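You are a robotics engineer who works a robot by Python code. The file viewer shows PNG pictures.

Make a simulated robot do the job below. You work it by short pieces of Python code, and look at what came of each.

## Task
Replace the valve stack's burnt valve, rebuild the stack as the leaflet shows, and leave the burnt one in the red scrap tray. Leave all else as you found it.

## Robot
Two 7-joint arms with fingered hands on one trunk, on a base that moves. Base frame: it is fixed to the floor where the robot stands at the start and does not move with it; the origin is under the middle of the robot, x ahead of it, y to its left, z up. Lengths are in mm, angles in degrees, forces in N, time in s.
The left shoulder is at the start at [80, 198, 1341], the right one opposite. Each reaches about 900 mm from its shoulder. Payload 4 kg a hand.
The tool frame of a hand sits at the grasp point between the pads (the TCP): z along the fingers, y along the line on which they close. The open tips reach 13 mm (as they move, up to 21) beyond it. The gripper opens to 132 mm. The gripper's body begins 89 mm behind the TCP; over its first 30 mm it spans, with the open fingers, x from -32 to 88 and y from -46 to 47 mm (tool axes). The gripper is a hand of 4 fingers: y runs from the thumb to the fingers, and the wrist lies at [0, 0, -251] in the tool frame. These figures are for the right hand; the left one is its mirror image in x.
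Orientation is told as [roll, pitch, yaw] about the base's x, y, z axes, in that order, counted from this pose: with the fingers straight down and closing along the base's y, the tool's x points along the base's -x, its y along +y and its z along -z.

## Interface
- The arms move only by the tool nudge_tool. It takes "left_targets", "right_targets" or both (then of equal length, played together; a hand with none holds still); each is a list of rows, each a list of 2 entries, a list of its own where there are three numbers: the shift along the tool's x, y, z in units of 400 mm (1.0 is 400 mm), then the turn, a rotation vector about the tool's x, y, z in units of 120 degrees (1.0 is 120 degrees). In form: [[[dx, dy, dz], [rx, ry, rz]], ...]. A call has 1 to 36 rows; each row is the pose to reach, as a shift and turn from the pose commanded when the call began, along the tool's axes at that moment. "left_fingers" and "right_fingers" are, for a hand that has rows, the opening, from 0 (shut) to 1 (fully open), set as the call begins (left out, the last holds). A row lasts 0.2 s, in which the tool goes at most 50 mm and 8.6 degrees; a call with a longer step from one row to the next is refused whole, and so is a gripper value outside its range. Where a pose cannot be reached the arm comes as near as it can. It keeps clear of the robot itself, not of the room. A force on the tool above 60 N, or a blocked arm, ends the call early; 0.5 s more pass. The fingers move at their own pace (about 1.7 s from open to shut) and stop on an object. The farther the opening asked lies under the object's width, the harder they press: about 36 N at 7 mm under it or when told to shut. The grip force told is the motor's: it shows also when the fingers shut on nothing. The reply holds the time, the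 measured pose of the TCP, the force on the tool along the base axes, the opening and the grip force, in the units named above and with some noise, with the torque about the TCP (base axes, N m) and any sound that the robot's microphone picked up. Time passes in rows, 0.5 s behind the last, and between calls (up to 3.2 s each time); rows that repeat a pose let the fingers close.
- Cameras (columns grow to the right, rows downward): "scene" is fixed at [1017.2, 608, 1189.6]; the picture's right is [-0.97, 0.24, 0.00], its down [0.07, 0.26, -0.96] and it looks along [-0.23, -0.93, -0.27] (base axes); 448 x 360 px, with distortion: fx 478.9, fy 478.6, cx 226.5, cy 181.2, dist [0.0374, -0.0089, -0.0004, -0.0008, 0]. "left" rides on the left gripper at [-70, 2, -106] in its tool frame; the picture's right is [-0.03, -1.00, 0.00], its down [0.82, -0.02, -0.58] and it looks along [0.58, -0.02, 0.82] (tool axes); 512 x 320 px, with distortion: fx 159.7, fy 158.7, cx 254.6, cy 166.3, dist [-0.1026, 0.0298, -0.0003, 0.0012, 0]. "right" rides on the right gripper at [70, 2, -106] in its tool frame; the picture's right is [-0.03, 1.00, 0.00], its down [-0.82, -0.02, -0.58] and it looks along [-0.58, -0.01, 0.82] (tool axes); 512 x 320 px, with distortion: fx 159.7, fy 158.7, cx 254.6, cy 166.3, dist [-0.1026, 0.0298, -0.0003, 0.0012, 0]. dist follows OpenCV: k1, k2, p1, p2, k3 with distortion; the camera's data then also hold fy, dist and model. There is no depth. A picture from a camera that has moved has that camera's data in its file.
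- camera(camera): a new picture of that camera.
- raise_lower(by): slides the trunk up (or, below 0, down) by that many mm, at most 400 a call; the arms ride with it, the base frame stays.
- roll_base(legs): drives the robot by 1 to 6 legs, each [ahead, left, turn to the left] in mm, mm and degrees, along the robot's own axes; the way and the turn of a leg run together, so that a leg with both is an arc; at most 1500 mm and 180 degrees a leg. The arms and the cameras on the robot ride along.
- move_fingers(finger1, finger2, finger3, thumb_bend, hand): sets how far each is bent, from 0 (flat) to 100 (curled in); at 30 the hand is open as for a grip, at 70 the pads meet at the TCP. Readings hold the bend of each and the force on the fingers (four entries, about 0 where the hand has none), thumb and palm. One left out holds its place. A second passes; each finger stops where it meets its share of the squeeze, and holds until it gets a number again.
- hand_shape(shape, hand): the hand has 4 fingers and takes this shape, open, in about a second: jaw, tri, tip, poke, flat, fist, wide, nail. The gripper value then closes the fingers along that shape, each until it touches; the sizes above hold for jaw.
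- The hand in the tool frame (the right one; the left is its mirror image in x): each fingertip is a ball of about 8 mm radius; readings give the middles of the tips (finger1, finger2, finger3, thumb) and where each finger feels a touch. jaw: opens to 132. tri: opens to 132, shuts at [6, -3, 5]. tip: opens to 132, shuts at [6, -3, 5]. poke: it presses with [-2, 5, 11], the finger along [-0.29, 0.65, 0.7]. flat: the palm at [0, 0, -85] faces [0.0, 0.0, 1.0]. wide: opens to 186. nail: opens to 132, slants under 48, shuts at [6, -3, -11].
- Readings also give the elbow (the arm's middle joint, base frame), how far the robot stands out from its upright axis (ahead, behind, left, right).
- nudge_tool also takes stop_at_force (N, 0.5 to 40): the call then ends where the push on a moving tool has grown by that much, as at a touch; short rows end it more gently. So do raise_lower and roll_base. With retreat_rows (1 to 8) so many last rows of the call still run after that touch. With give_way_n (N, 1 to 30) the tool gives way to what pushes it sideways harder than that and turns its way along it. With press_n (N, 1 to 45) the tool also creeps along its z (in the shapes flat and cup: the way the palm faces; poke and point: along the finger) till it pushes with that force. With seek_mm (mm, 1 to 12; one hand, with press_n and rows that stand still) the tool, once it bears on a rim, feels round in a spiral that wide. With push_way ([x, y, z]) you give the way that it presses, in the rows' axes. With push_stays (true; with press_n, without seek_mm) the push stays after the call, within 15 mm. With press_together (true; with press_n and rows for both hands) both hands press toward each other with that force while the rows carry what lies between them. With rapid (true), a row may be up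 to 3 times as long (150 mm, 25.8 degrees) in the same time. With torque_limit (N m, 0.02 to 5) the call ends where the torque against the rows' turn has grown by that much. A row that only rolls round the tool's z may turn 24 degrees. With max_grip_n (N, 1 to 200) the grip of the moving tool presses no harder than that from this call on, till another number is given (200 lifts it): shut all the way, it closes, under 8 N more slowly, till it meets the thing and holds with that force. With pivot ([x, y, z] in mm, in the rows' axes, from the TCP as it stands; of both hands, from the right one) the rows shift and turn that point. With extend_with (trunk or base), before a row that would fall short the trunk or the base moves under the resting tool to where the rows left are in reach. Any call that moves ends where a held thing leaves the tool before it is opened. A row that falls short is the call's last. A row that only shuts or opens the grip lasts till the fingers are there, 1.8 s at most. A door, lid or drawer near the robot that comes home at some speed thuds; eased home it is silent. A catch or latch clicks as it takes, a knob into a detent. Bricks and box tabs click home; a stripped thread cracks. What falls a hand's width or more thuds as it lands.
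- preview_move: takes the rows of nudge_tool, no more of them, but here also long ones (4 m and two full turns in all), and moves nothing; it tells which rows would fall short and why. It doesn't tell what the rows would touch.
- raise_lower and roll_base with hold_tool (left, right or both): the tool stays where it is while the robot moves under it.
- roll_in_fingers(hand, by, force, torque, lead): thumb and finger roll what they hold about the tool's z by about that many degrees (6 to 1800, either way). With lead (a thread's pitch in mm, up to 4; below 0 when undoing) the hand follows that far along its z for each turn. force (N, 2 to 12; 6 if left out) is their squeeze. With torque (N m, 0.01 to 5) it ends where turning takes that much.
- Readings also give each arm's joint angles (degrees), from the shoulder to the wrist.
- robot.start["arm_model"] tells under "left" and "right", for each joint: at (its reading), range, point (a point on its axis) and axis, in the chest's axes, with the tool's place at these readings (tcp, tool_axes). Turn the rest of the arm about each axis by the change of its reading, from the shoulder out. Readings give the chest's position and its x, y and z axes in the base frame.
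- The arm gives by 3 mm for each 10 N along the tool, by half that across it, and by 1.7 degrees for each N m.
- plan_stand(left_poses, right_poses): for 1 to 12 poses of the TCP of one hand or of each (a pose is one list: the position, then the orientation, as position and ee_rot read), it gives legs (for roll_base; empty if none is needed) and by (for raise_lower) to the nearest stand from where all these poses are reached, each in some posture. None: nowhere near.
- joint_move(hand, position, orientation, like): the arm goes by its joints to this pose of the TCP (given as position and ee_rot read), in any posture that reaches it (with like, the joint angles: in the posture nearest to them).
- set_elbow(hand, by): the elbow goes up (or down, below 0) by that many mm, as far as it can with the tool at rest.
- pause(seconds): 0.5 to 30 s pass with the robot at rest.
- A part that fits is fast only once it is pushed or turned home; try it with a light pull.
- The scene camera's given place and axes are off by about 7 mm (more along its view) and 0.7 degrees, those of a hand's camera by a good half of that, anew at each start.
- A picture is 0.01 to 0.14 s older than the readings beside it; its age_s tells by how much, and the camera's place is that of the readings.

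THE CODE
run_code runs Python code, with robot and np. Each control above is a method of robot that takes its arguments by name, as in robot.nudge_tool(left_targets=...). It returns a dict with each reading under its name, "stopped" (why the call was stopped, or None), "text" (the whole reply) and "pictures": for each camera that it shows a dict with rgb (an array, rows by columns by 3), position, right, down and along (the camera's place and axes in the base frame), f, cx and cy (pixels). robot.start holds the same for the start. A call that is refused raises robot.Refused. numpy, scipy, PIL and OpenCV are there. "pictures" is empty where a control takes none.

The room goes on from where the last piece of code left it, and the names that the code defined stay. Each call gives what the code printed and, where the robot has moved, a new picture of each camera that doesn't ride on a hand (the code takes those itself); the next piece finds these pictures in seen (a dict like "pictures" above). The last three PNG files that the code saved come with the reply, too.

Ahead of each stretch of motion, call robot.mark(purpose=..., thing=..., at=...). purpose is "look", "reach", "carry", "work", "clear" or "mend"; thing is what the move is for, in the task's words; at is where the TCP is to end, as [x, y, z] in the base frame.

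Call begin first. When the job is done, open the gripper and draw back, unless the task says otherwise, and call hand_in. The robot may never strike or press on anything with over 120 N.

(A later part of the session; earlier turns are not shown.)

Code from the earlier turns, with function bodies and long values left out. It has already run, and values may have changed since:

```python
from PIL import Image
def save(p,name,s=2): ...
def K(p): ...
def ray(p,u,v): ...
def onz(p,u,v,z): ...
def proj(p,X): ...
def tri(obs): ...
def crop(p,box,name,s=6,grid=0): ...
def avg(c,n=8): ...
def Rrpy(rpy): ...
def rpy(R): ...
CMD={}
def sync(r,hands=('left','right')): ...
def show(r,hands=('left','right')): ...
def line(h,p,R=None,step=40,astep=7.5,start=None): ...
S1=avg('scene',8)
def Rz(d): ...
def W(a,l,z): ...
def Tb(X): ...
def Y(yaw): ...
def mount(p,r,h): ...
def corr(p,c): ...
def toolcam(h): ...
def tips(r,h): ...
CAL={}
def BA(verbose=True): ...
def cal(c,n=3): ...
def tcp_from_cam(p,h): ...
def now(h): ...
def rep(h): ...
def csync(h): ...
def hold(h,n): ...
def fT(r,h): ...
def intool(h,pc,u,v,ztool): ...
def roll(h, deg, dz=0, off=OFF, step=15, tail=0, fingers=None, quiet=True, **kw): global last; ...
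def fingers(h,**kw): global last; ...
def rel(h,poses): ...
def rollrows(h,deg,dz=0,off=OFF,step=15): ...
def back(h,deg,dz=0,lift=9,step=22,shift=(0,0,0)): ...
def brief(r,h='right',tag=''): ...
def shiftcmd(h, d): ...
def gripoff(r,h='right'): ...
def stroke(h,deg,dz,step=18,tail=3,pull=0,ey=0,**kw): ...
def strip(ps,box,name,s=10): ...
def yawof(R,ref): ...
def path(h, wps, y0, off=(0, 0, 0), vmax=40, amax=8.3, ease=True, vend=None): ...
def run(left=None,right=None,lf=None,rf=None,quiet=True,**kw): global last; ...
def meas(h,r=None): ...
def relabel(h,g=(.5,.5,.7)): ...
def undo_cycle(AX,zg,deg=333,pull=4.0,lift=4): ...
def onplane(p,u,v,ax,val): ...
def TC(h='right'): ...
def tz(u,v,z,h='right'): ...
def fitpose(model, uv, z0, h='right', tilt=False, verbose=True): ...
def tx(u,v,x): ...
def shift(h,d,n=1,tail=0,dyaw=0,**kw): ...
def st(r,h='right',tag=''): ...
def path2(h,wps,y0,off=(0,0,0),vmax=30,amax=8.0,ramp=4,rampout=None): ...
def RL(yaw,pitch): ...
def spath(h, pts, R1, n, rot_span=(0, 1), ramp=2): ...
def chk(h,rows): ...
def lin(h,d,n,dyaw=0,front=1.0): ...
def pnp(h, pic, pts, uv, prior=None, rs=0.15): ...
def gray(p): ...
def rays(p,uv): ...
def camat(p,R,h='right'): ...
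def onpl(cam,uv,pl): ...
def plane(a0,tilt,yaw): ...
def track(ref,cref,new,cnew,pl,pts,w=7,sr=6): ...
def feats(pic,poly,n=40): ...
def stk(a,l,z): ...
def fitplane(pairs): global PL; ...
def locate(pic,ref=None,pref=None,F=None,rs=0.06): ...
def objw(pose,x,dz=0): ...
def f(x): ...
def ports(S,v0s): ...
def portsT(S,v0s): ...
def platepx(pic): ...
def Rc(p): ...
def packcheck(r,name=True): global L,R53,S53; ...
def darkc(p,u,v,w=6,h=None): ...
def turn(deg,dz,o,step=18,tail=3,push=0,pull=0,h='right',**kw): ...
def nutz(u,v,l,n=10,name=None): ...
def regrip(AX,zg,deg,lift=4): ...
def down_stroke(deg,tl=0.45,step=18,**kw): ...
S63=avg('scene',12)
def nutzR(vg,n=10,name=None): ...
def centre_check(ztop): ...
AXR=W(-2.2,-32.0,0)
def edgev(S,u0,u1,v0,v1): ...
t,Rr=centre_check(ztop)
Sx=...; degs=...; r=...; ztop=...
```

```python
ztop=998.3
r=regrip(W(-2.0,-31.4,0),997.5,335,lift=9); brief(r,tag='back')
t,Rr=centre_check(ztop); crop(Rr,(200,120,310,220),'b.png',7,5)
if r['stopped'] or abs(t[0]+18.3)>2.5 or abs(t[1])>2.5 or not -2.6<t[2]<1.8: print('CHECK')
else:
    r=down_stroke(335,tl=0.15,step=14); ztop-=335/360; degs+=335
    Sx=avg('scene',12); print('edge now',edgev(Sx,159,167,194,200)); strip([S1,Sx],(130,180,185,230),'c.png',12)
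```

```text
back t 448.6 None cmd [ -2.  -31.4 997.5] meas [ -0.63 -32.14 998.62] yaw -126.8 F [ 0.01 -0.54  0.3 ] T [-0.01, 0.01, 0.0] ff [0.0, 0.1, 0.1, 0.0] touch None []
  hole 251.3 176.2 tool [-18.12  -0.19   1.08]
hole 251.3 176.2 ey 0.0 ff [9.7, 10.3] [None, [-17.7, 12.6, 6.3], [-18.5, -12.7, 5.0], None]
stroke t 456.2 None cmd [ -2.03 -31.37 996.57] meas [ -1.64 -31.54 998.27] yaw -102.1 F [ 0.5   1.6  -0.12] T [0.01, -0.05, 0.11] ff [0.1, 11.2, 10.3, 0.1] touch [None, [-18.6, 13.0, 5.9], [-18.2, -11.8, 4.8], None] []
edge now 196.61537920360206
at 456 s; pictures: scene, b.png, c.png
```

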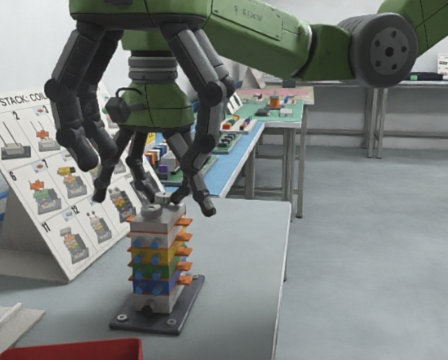

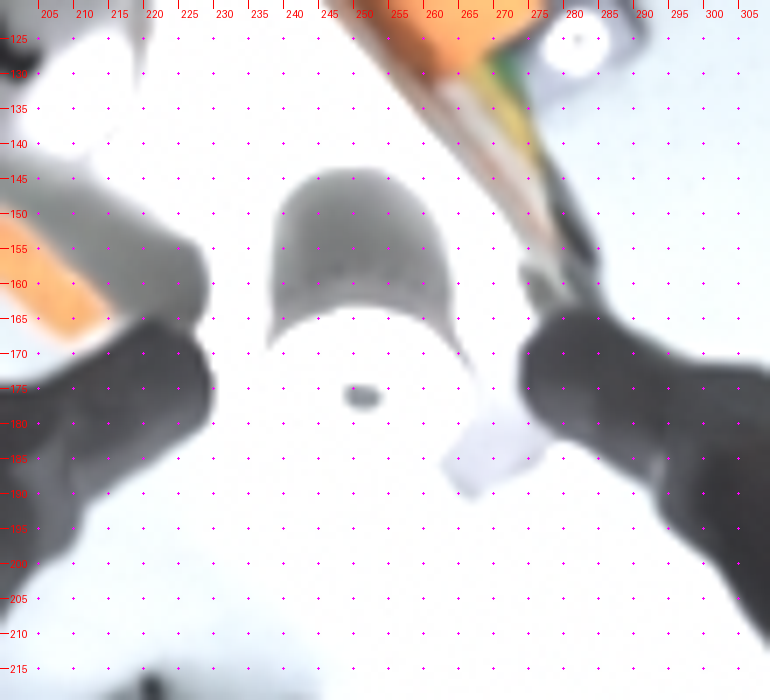

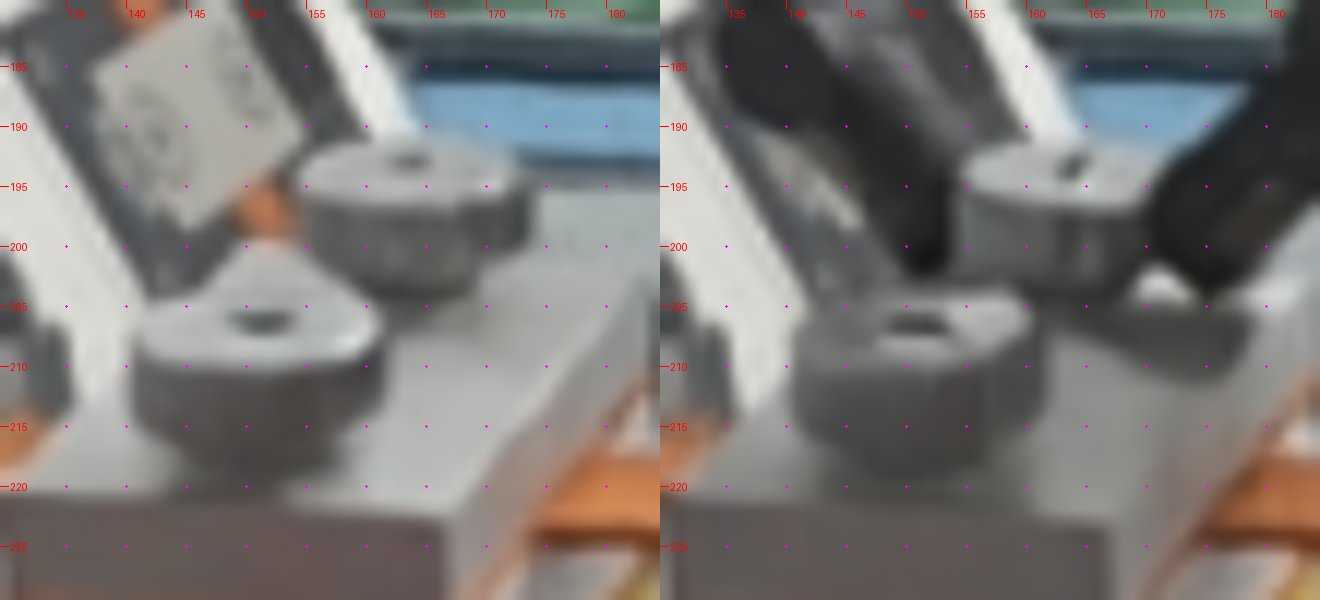

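```python
ztop=997.4
r=regrip(W(-2.3,-31.6,0),996.6,237,lift=9); brief(r,tag='back')
t,Rr=centre_check(ztop); crop(Rr,(200,120,310,220),'b.png',7,5)
Sx=avg('scene',8); strip([S1,Sx],(130,180,200,230),'c.png',10)
```

```text
back t 460.3 None cmd [ -2.3 -31.6 996.6] meas [ -4.03 -35.59 997.62] yaw 134.9 F [ 0.73  0.85 -0.1 ] T [-0.04, -0.03, 0.02] ff [0.0, 0.1, 0.0, 0.0] touch None []
  hole 248.3 178.0 tool [-19.24  -2.75   0.22]
at 460 s; pictures: scene, b.png, c.png
```

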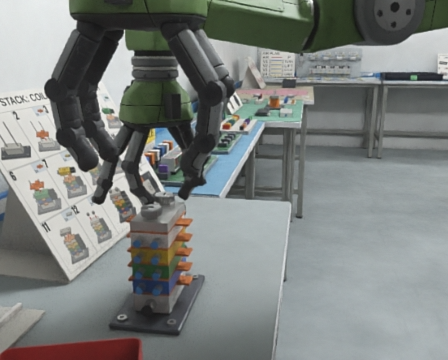

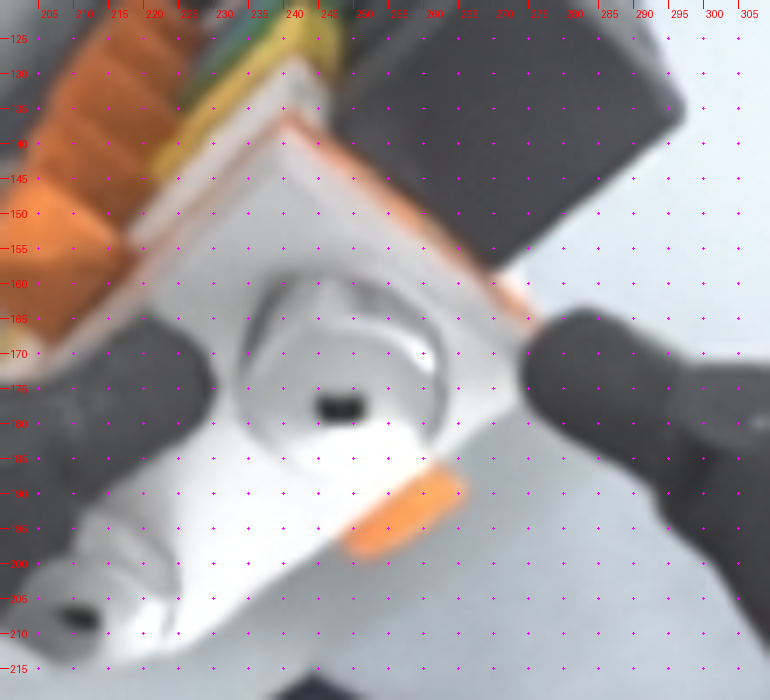

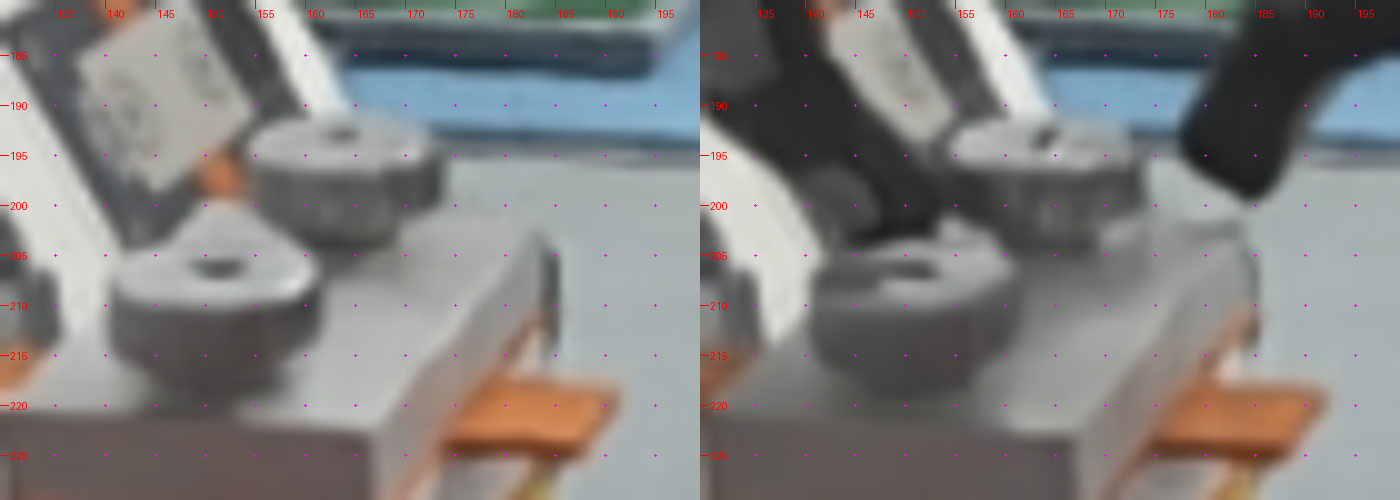

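```python
p,R_=CMD['right']; q=p+R_@np.array([-0.7,-2.1,0.5])
r=run(right=[(q,R_)]*8,rf=0.0,max_grip_n=40); brief(r,tag='close')
if min(r['right_finger forces'][1:3])<25:
    r=robot.pause(seconds=0.8); last=r; brief(r,tag='wait')
t,Rr=centre_check(ztop); print(r['right_fingertips'])
if min(r['right_finger forces'][1:3])>25 and abs(t[0]+18.3)<1.8 and t[2]<1.0:
    r=turn(-140,-0.3,(np.clip(t[0],-19,-17.6),np.clip(t[1],-1.5,1.5)*0.8,0),step=5,tail=2,torque_limit=0.32,stop_at_force=9); brief(r,tag='tight')
    t,Rr=centre_check(ztop)
crop(Rr,(200,120,310,220),'b.png',7,5)
Sx=avg('scene',12); print('edge now',edgev(Sx,159,167,194,200)); strip([S1,Sx],(130,180,200,230),'c.png',10)
```

```text
close t 462.4 None cmd [ -1.31 -29.62 996.1 ] meas [ -1.28 -32.97 996.19] yaw 134.7 F [0.37 0.1  0.18] T [-0.02, -0.02, -0.03] ff [0.1, 0.0, 0.4, 0.0] touch [None, None, [-18.0, -13.9, 5.4], None] []
wait t 464.7 None cmd [ -1.31 -29.62 996.1 ] meas [ -1.29 -32.97 996.19] yaw 134.7 F [ 0.17  0.37 -0.08] T [-0.01, 0.0, -0.02] ff [0.0, 0.0, 0.4, 0.0] touch [None, None, [-17.3, -13.6, 4.9], None] []
  hole 250.6 178.0 tool [-18.37  -0.72  -1.02]
[[18.5, 14.1, 5.5], [-18.0, 20.4, 4.4], [-18.8, -20.6, 4.2], [18.3, -3.9, 6.1]]
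edge now 196.5826525708794
at 465 s; pictures: scene, b.png, c.png
```

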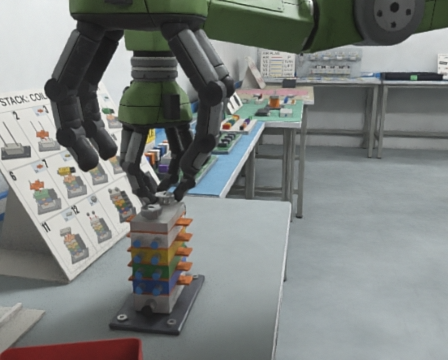

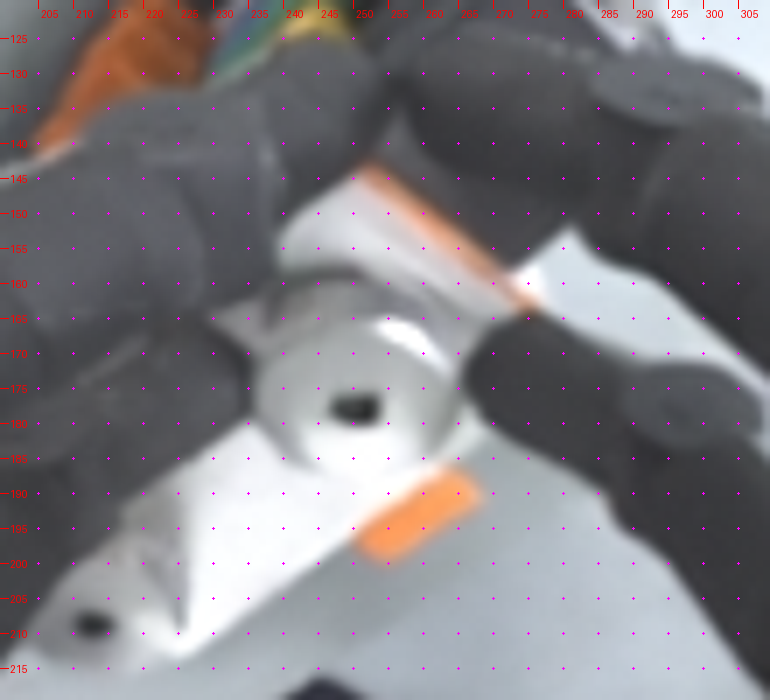

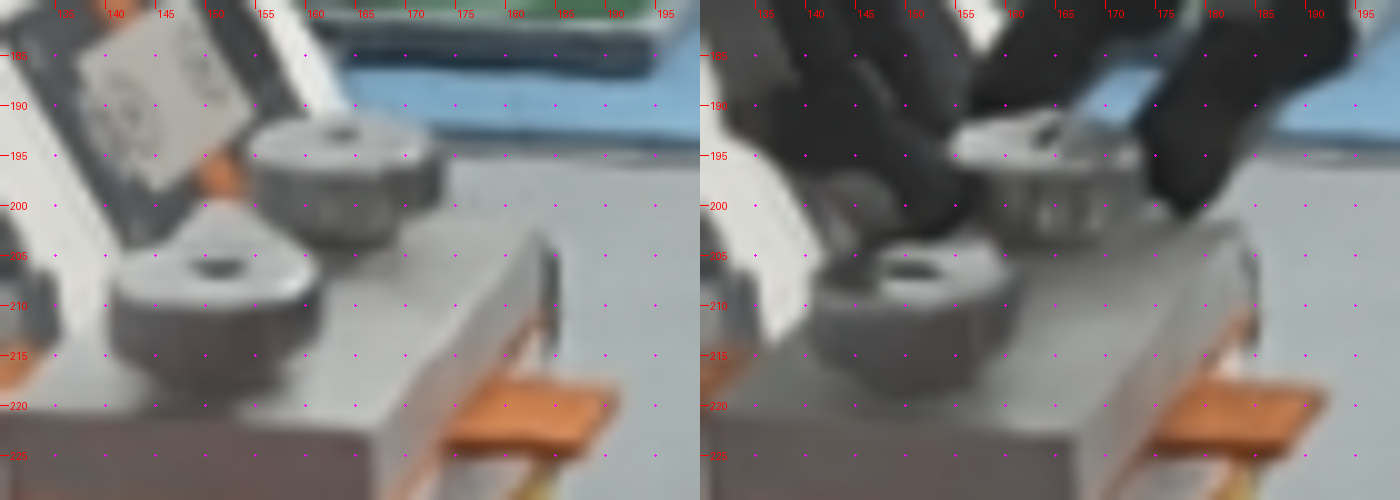

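```python
r=robot.pause(seconds=1.0); last=r; brief(r,tag='wait'); print(r['right_fingertips'],r['right_bend'],r['right_finger_force'],r['right_width'])
```

```text
wait t 465.7 None cmd [ -1.31 -29.62 996.1 ] meas [ -2.42 -33.01 995.21] yaw 134.9 F [ 0.29  0.36 -0.35] T [0.0, -0.06, 0.09] ff [0.0, 30.3, 31.0, 0.0] touch [None, [-18.7, 11.9, 4.3], [-17.6, -13.4, 4.4], None] []
[[18.2, 7.0, 4.4], [-18.1, 16.2, 3.8], [-17.1, -18.5, 3.8], [18.3, -1.5, 4.5]] [71.0, 66.0, 64.0, 70.0] 35.9 2.7
at 466 s; pictures: scene
```

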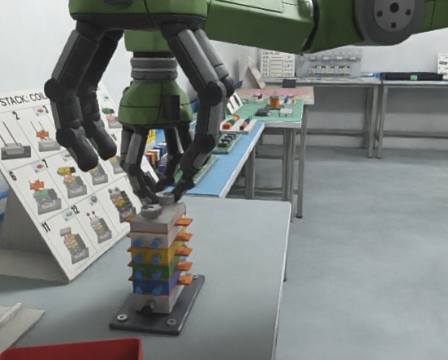

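```python
t,Rr=centre_check(ztop)
if abs(t[0]+18.3)<1.8 and t[2]<1.0:
    r=turn(-140,-0.2,(np.clip(t[0],-19,-17.6),np.clip(t[1],-1.5,1.5)*0.8,0),step=5,tail=2,torque_limit=0.28,stop_at_force=9); brief(r,tag='tight')
    t,Rr=centre_check(ztop)
crop(Rr,(200,120,310,220),'b.png',7,5)
Sx=avg('scene',12); print('edge now',edgev(Sx,159,167,194,200)); strip([S1,Sx],(130,180,200,230),'c.png',10)
```

```text
hole 251.0 178.9 tool [-18.88  -0.46  -1.54]
far from row line 29.83680600655284
tight t 470.6 stopped in row 15 (right hand): the force on the tool changed by as much as was asked; the commanded pose now lies on the row's line, as far along as the tool got cmd [ -3.53 -34.62 996.13] meas [ -3.6  -35.03 997.04] yaw 70.4 F [-2.5  -5.62 -3.1 ] T [-0.06, 0.01, 0.21] ff [0.0, 32.6, 29.9, 0.0] touch [None, [-19.8, 12.1, 4.4], [-18.8, -12.9, 3.7], None] []
  hole 251.7 181.3 tool [-21.86   0.06  -1.2 ]
edge now 196.8664072632944
at 471 s; pictures: scene, b.png, c.png
```

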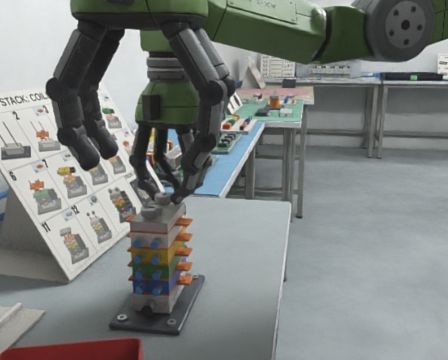

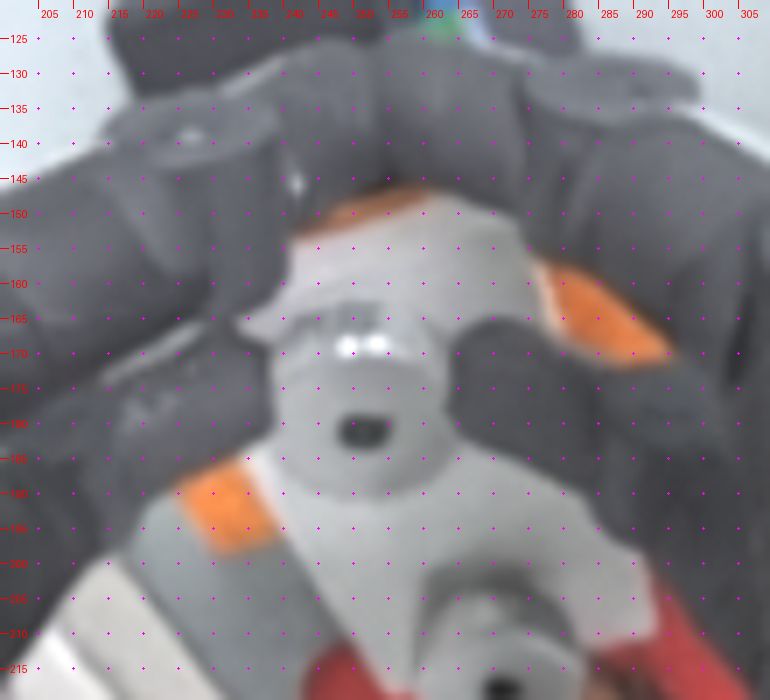

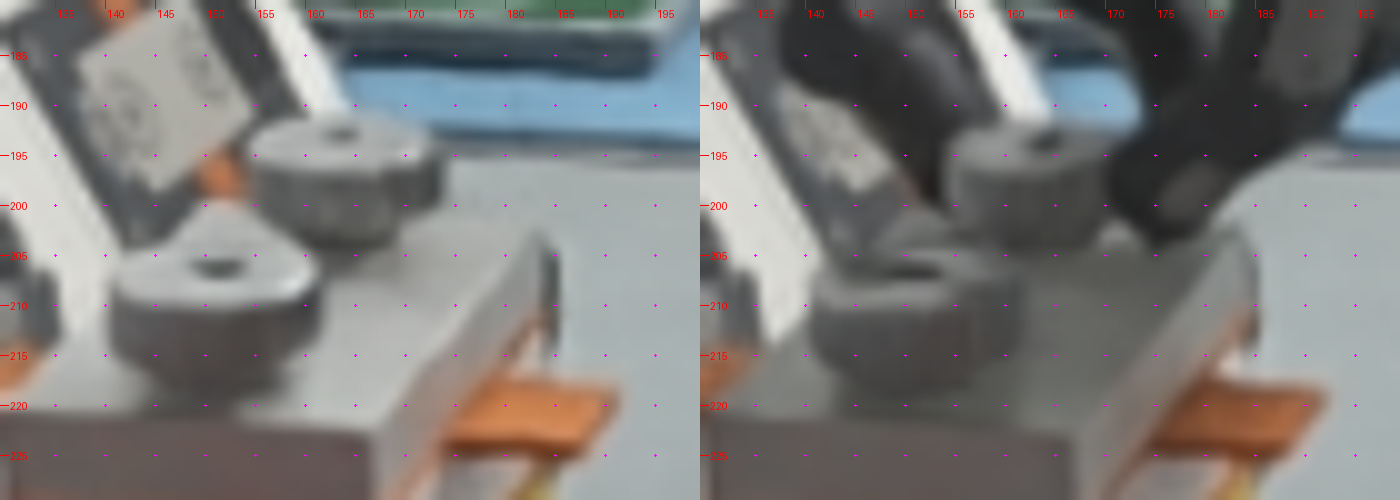

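```python
r=fingers('right',finger2=61,finger3=61); brief(r,tag='open')
t,Rr=centre_check(ztop)
p,R_=CMD['right']; d=t-np.array([-18.1,0,-0.5]); q=p+R_@(d*0.85)
r=run(right=[(q,R_)]*6,rf=0.0,max_grip_n=40); brief(r,tag='close')
for i in range(2):
    if min(r['right_finger forces'][1:3])<25:
        r=robot.pause(seconds=0.6); last=r; brief(r,tag='wait')
t,Rr=centre_check(ztop)
if min(r['right_finger forces'][1:3])>25 and abs(t[0]+18.2)<1.6 and t[2]<1.0:
    r=turn(-40,0.0,(np.clip(t[0],-19,-17.4),np.clip(t[1],-1.5,1.5)*0.8,0),step=5,tail=2,torque_limit=0.33,stop_at_force=8); brief(r,tag='tight')
    t,Rr=centre_check(ztop)
crop(Rr,(200,120,310,220),'b.png',7,5)
Sx=avg('scene',12); print('edge now',edgev(Sx,159,167,194,200)); strip([S1,Sx],(130,180,200,230),'c.png',10)
```

```text
open t 471.8 None cmd [ -3.53 -34.62 996.13] meas [ -2.19 -31.33 998.97] yaw 69.9 F [-1.09 -1.71  0.23] T [0.01, -0.01, 0.0] ff [0.1, 0.0, 0.0, 0.0] touch None []
  hole 252.4 175.9 tool [-17.83   0.75   1.17]
close t 473.1 None cmd [ -4.21 -34.62 994.72] meas [ -2.56 -31.85 996.56] yaw 69.8 F [ 0.18 -0.06 -0.59] T [-0.03, 0.02, -0.13] ff [0.0, 31.3, 32.5, 0.0] touch [None, [-17.8, 11.8, 3.7], [-18.8, -13.7, 4.0], None] []
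  hole 250.8 178.3 tool [-18.47  -0.54  -1.28]
tight t 477.3 None cmd [ -4.16 -34.27 994.72] meas [ -2.76 -31.41 995.61] yaw 30.5 F [ 2.02 -0.53 -0.75] T [-0.03, 0.0, 0.29] ff [0.1, 32.1, 34.0, 0.0] touch [None, [-19.3, 12.2, 4.3], [-18.6, -14.1, 3.6], None] []
  hole 249.9 178.3 tool [-18.18  -1.34  -1.55]
edge now 197.32919886132575
at 477 s; pictures: scene, b.png, c.png
```

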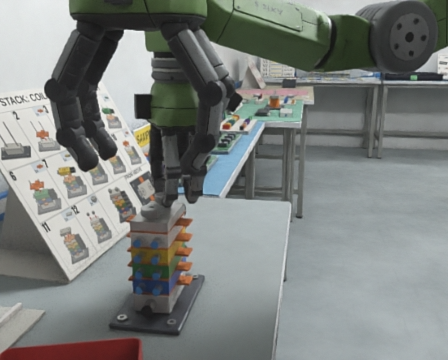

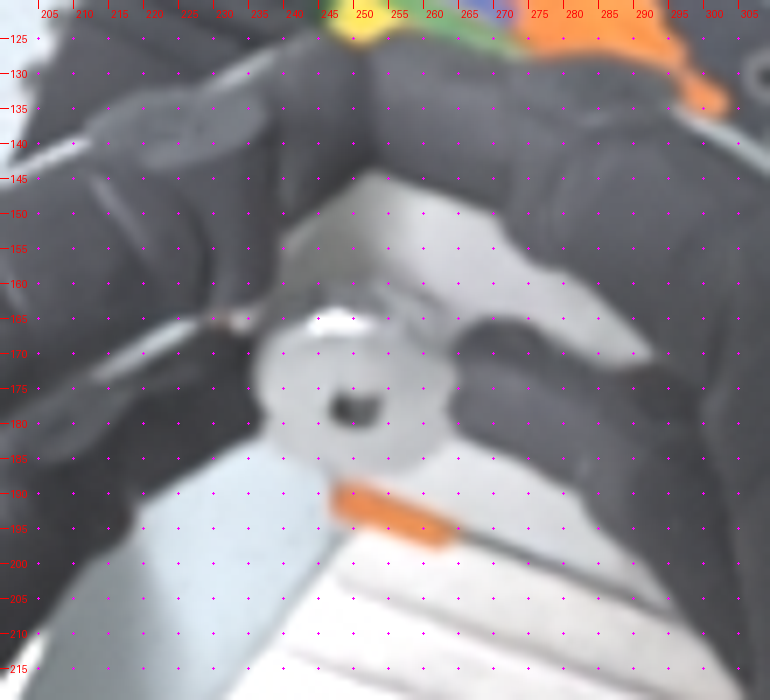

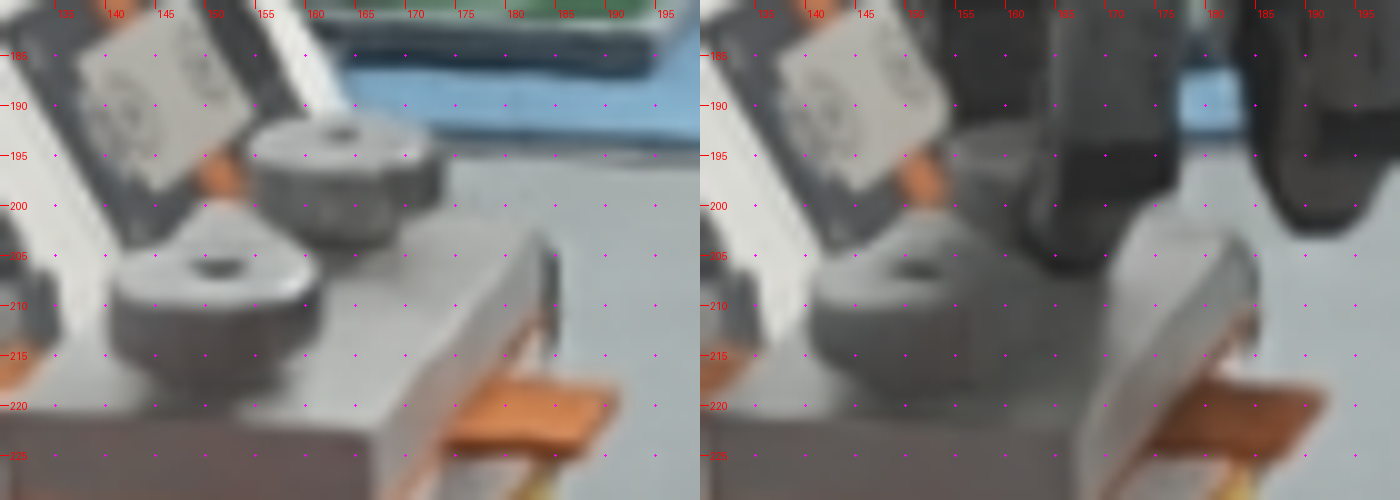

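```python
robot.mark(purpose='clear',thing='right thumb nut and valve stack',at=W(-95,-170,1130).tolist())
p,R_=CMD['right']; c=Tb(p)
rows=[(p+[0,0,0.6],R_),(p+[0,0,1.2],R_),(p+[0,0,2.0],R_)]
sv=CMD['right']; CMD['right']=rows[-1]
rows+=spath('right',[(c[0],c[1],1030),(-45,-85,1095),(-95,-170,1130)],Y(60),9,rot_span=(0.25,1))
CMD['right']=sv
print(chk('right',rows)); print(np.array([Tb(p) for p,R in rows]).round())
r=run(right=rows,rf=0.45); st(r); st(r,'left')
SF=avg('scene',20); strip([S1,SF],(105,180,215,335),'c.png',7)
print('edges right',edgev(S1,159,167,194,200),edgev(SF,159,167,194,200),'left',edgev(S1,146,155,208,213),edgev(SF,146,155,208,213))
print('ports',portsT(S1,[243,259,275,290]),portsT(SF,[243,259,275,290]))
RF=avg('right',4); save(RF,'b.png',2); LF=avg('left',4); save(LF,'a.png',2)
```

```text
(np.float64(31.8), np.float64(5.7))
[[ -20.  -43.  995.]
 [ -20.  -43.  996.]
 [ -20.  -43.  997.]
 [ -20.  -43. 1007.]
 [ -20.  -43. 1029.]
 [ -25.  -52. 1058.]
 [ -36.  -70. 1082.]
 [ -49.  -93. 1101.]
 [ -64. -117. 1115.]
 [ -79. -143. 1125.]
 [ -90. -161. 1129.]
 [ -95. -170. 1130.]]
 t 480.4 None cmd [ -95. -170. 1130.] read [ -75.24 -136.01 1122.6 ] cam [ -76.24 -136.7  1124.24] [ 0.13 -0.77 53.04] F [-0.07 -0.35 -1.4 ] T [ 0.01  0.   -0.03] ff [0.1, 0.1, 0.0, 0.1, 0.1, 0.0] w 59.8
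 t 480.4 None cmd [ -60.  215. 1110.] read [ -61.75  212.79 1111.2 ] cam [ -63.79  212.28 1111.64] [ -0.    -0.13 -90.12] F [0.85 0.04 1.1 ] T [-0.01  0.02  0.01] ff [0.0, 0.1, 0.1, 0.2, 0.0, 0.1] w 62.6
edges right 196.6344372489548 196.64096049827896 left 210.08846201666043 210.12814645308924
ports [[ -1.62  52.   959.81]
 [ -1.37  52.   938.65]
 [ -0.96  52.   917.51]
 [ -0.85  52.   896.54]] [[ -1.59  52.   959.04]
 [ -0.72  52.   938.1 ]
 [ -0.97  52.   915.66]
 [  0.81  52.   898.51]]
at 480 s; pictures: scene, c.png, b.png, a.png
```

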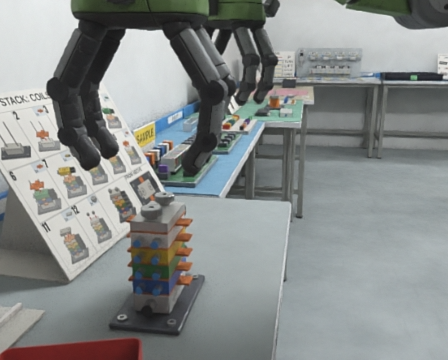

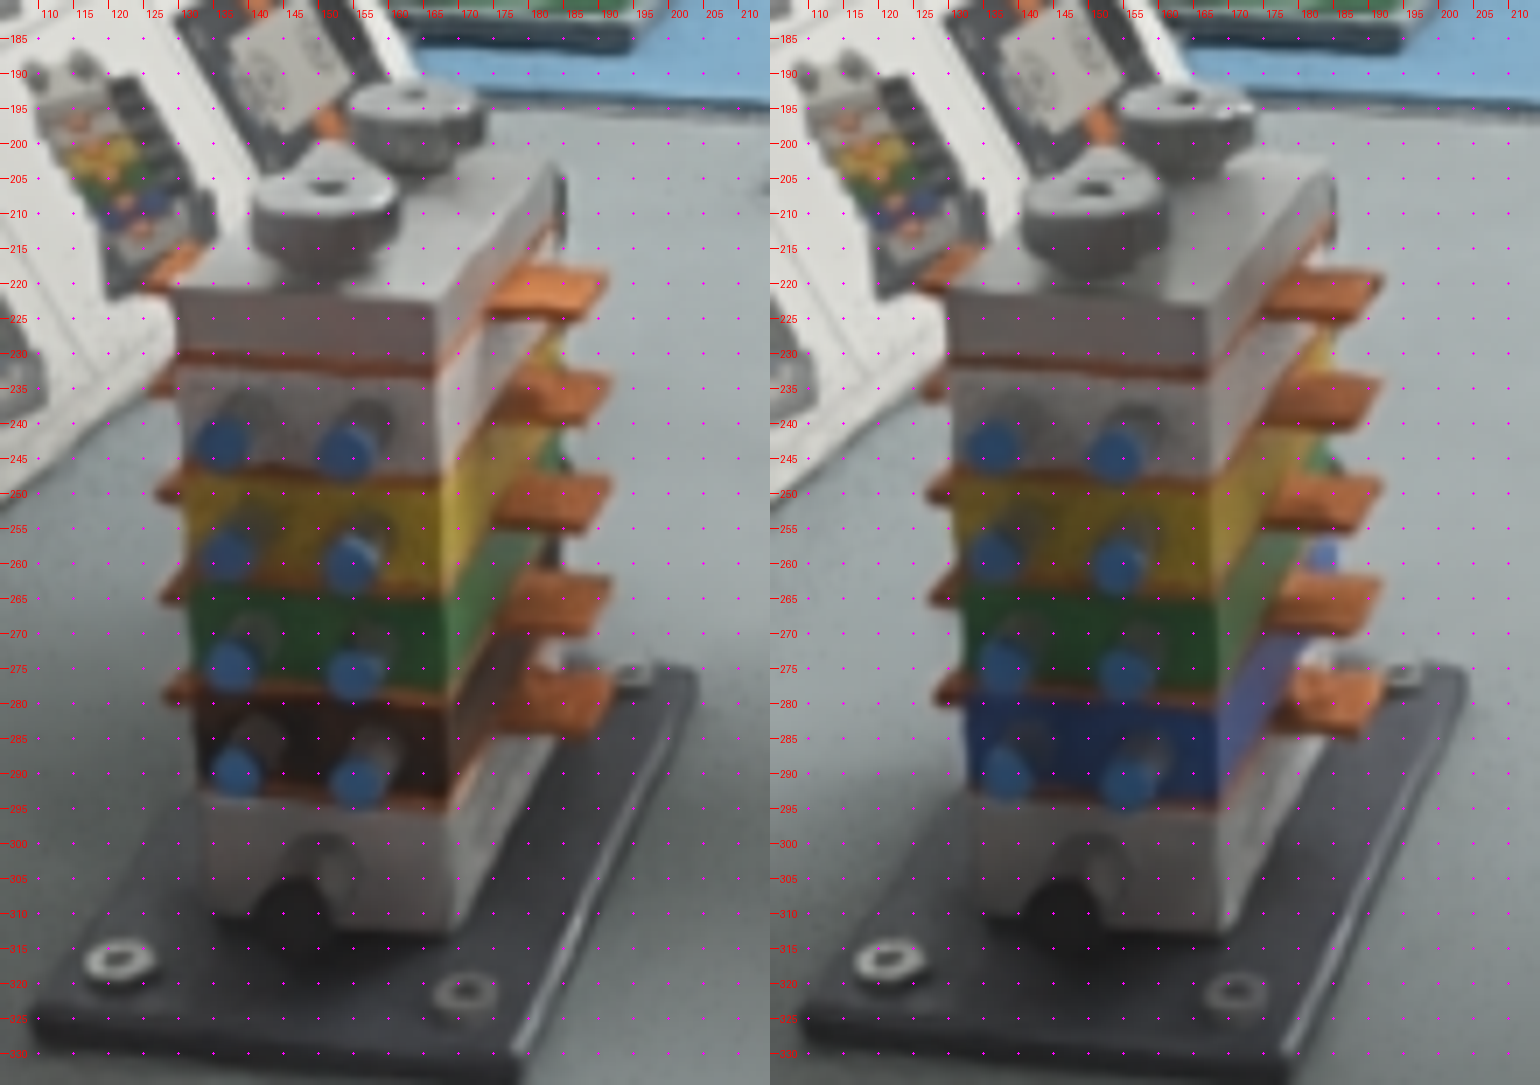

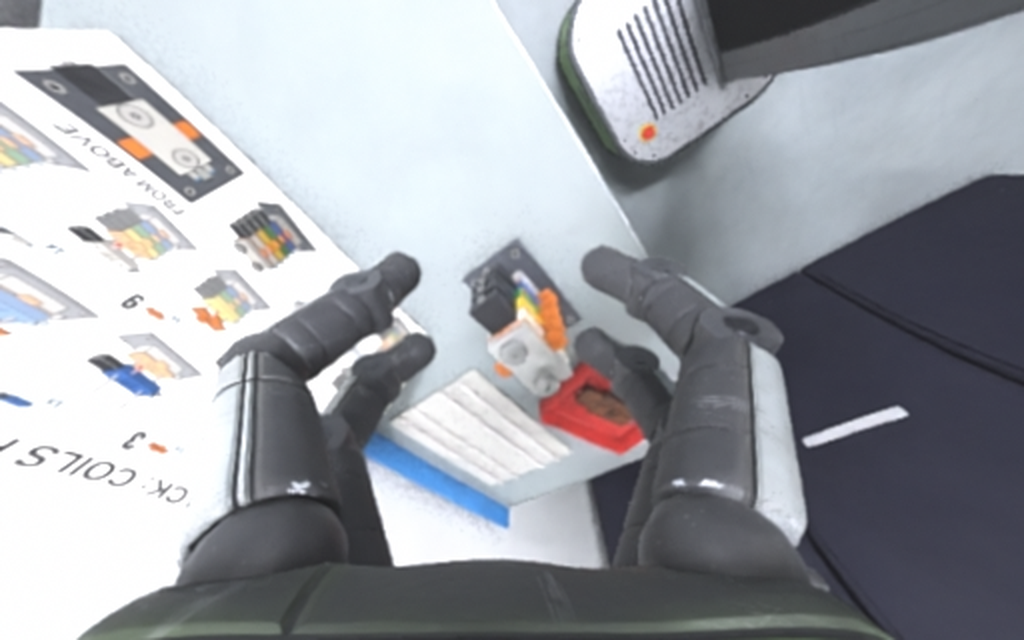

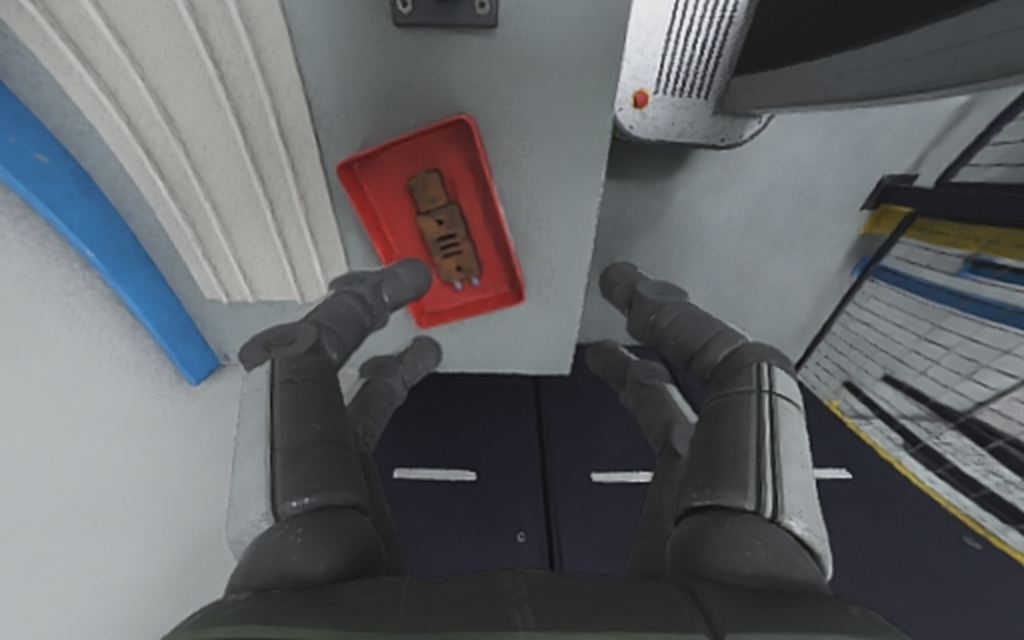

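```python
print(last['text'][last['text'].find('right_position'):])
P0=robot.start['pictures']['scene']
a=Image.fromarray(np.asarray(P0['rgb']).astype(np.uint8)).resize((896,720),Image.LANCZOS); b=Image.fromarray(SF['rgb']).resize((896,720),Image.LANCZOS)
Image.fromarray(np.hstack([np.array(a),np.array(b)])).save('c.png')
RF=avg('right',8); crop(RF,(215,105,335,235),'b.png',7,0)
```

```text
right_position: [835.1, -82.2, 1122.6]
right_ee_rot: [0.0, -1.0, 30.0]
right_contact_force: [-0.2, -0.3, -1.4]
right_ft_torque: [0.01, 0.0, -0.03]
right_width: 59.8
right_finger_force: 0.0
right_shape: tip
right_bend: [52.0, 52.0, 52.0, 52.0]
right_finger forces: [0.1, 0.1, 0.0, 0.1, 0.1, 0.0]
right_fingertips: [[17.7, 37.5, 4.4], [-18.1, 38.2, 5.4], [-17.7, -38.3, 6.2], [18.8, -36.8, 5.0]]
right_joint angles: [-15.9, -24.1, 96.1, 46.3, 107.7, 162.4, -20.7]
right_elbow: [549.8, -43.1, 1262.1]
right hand out of reach, approached as far as the arm can: row 10 (row 10: joint 3, 6 at its end (1 is at the shoulder); short by 6.0 mm and 1.0 degrees)
right joints allow a turn about the tool's z of: [190.0, -150.0]
trunk travel left (down, up): [-842.0, -2.0]
robot x, y, heading: [457.1, 183.3, -24.2]
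stands out: [534.0, 275.0, 319.0, 283.0]
chest position: [456.1, 183.6, 1432.9]
chest axes: [[0.9131, -0.4077, -0.0013], [0.4077, 0.9131, 0.0001], [0.0011, -0.0006, 1.0]]
at 480 s; pictures: c.png, b.png
```

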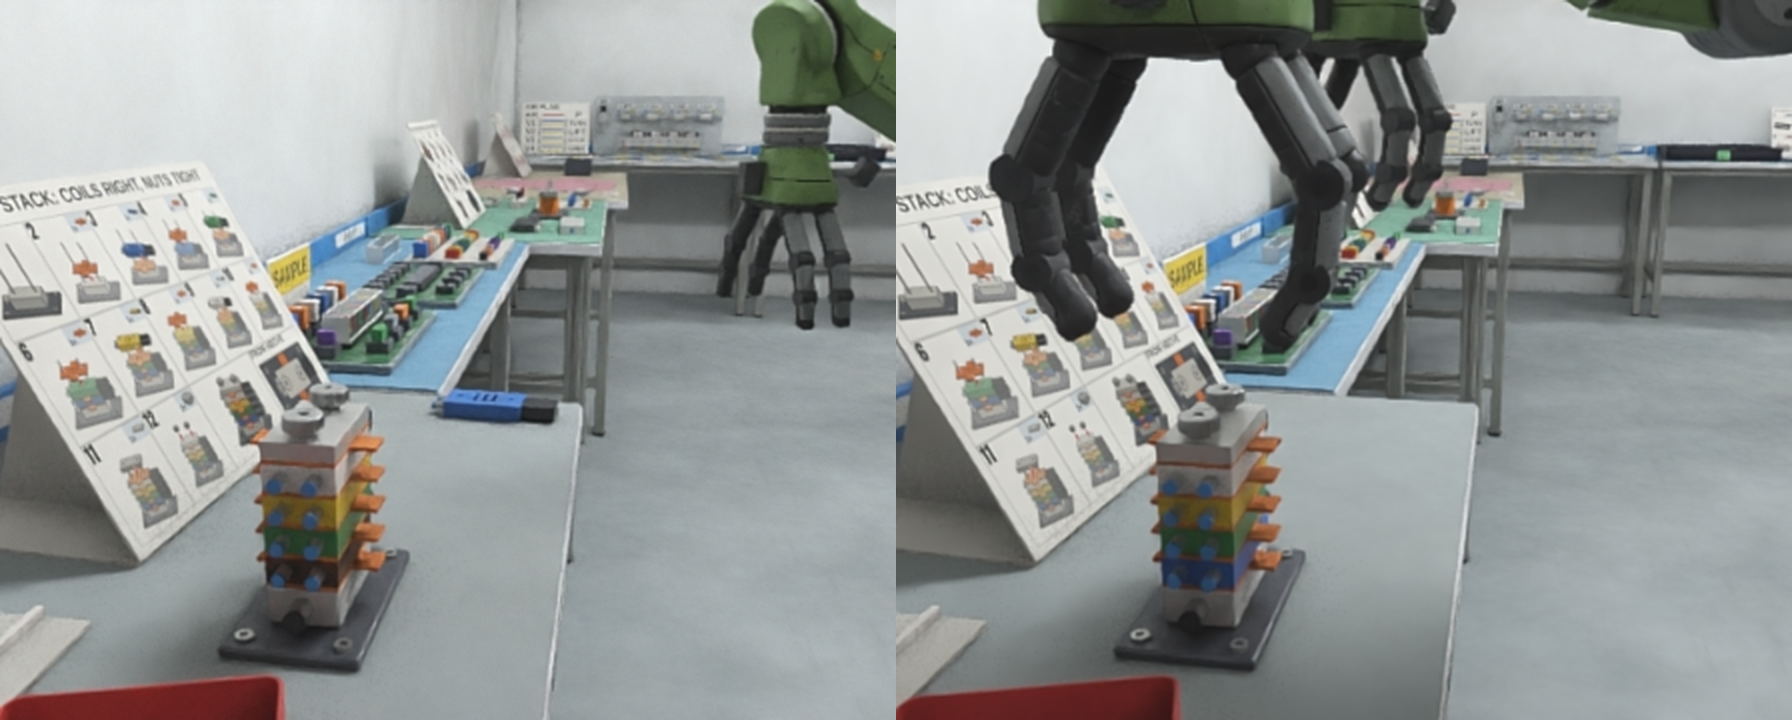

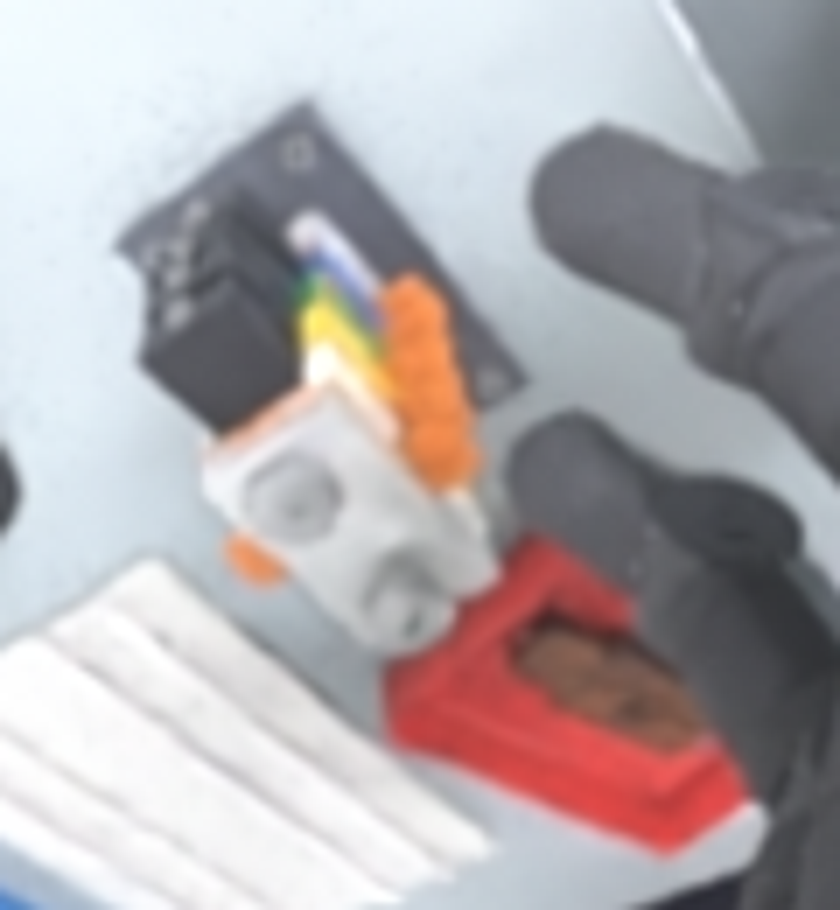

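Request:
hand_in()

```text
Handed in.
```

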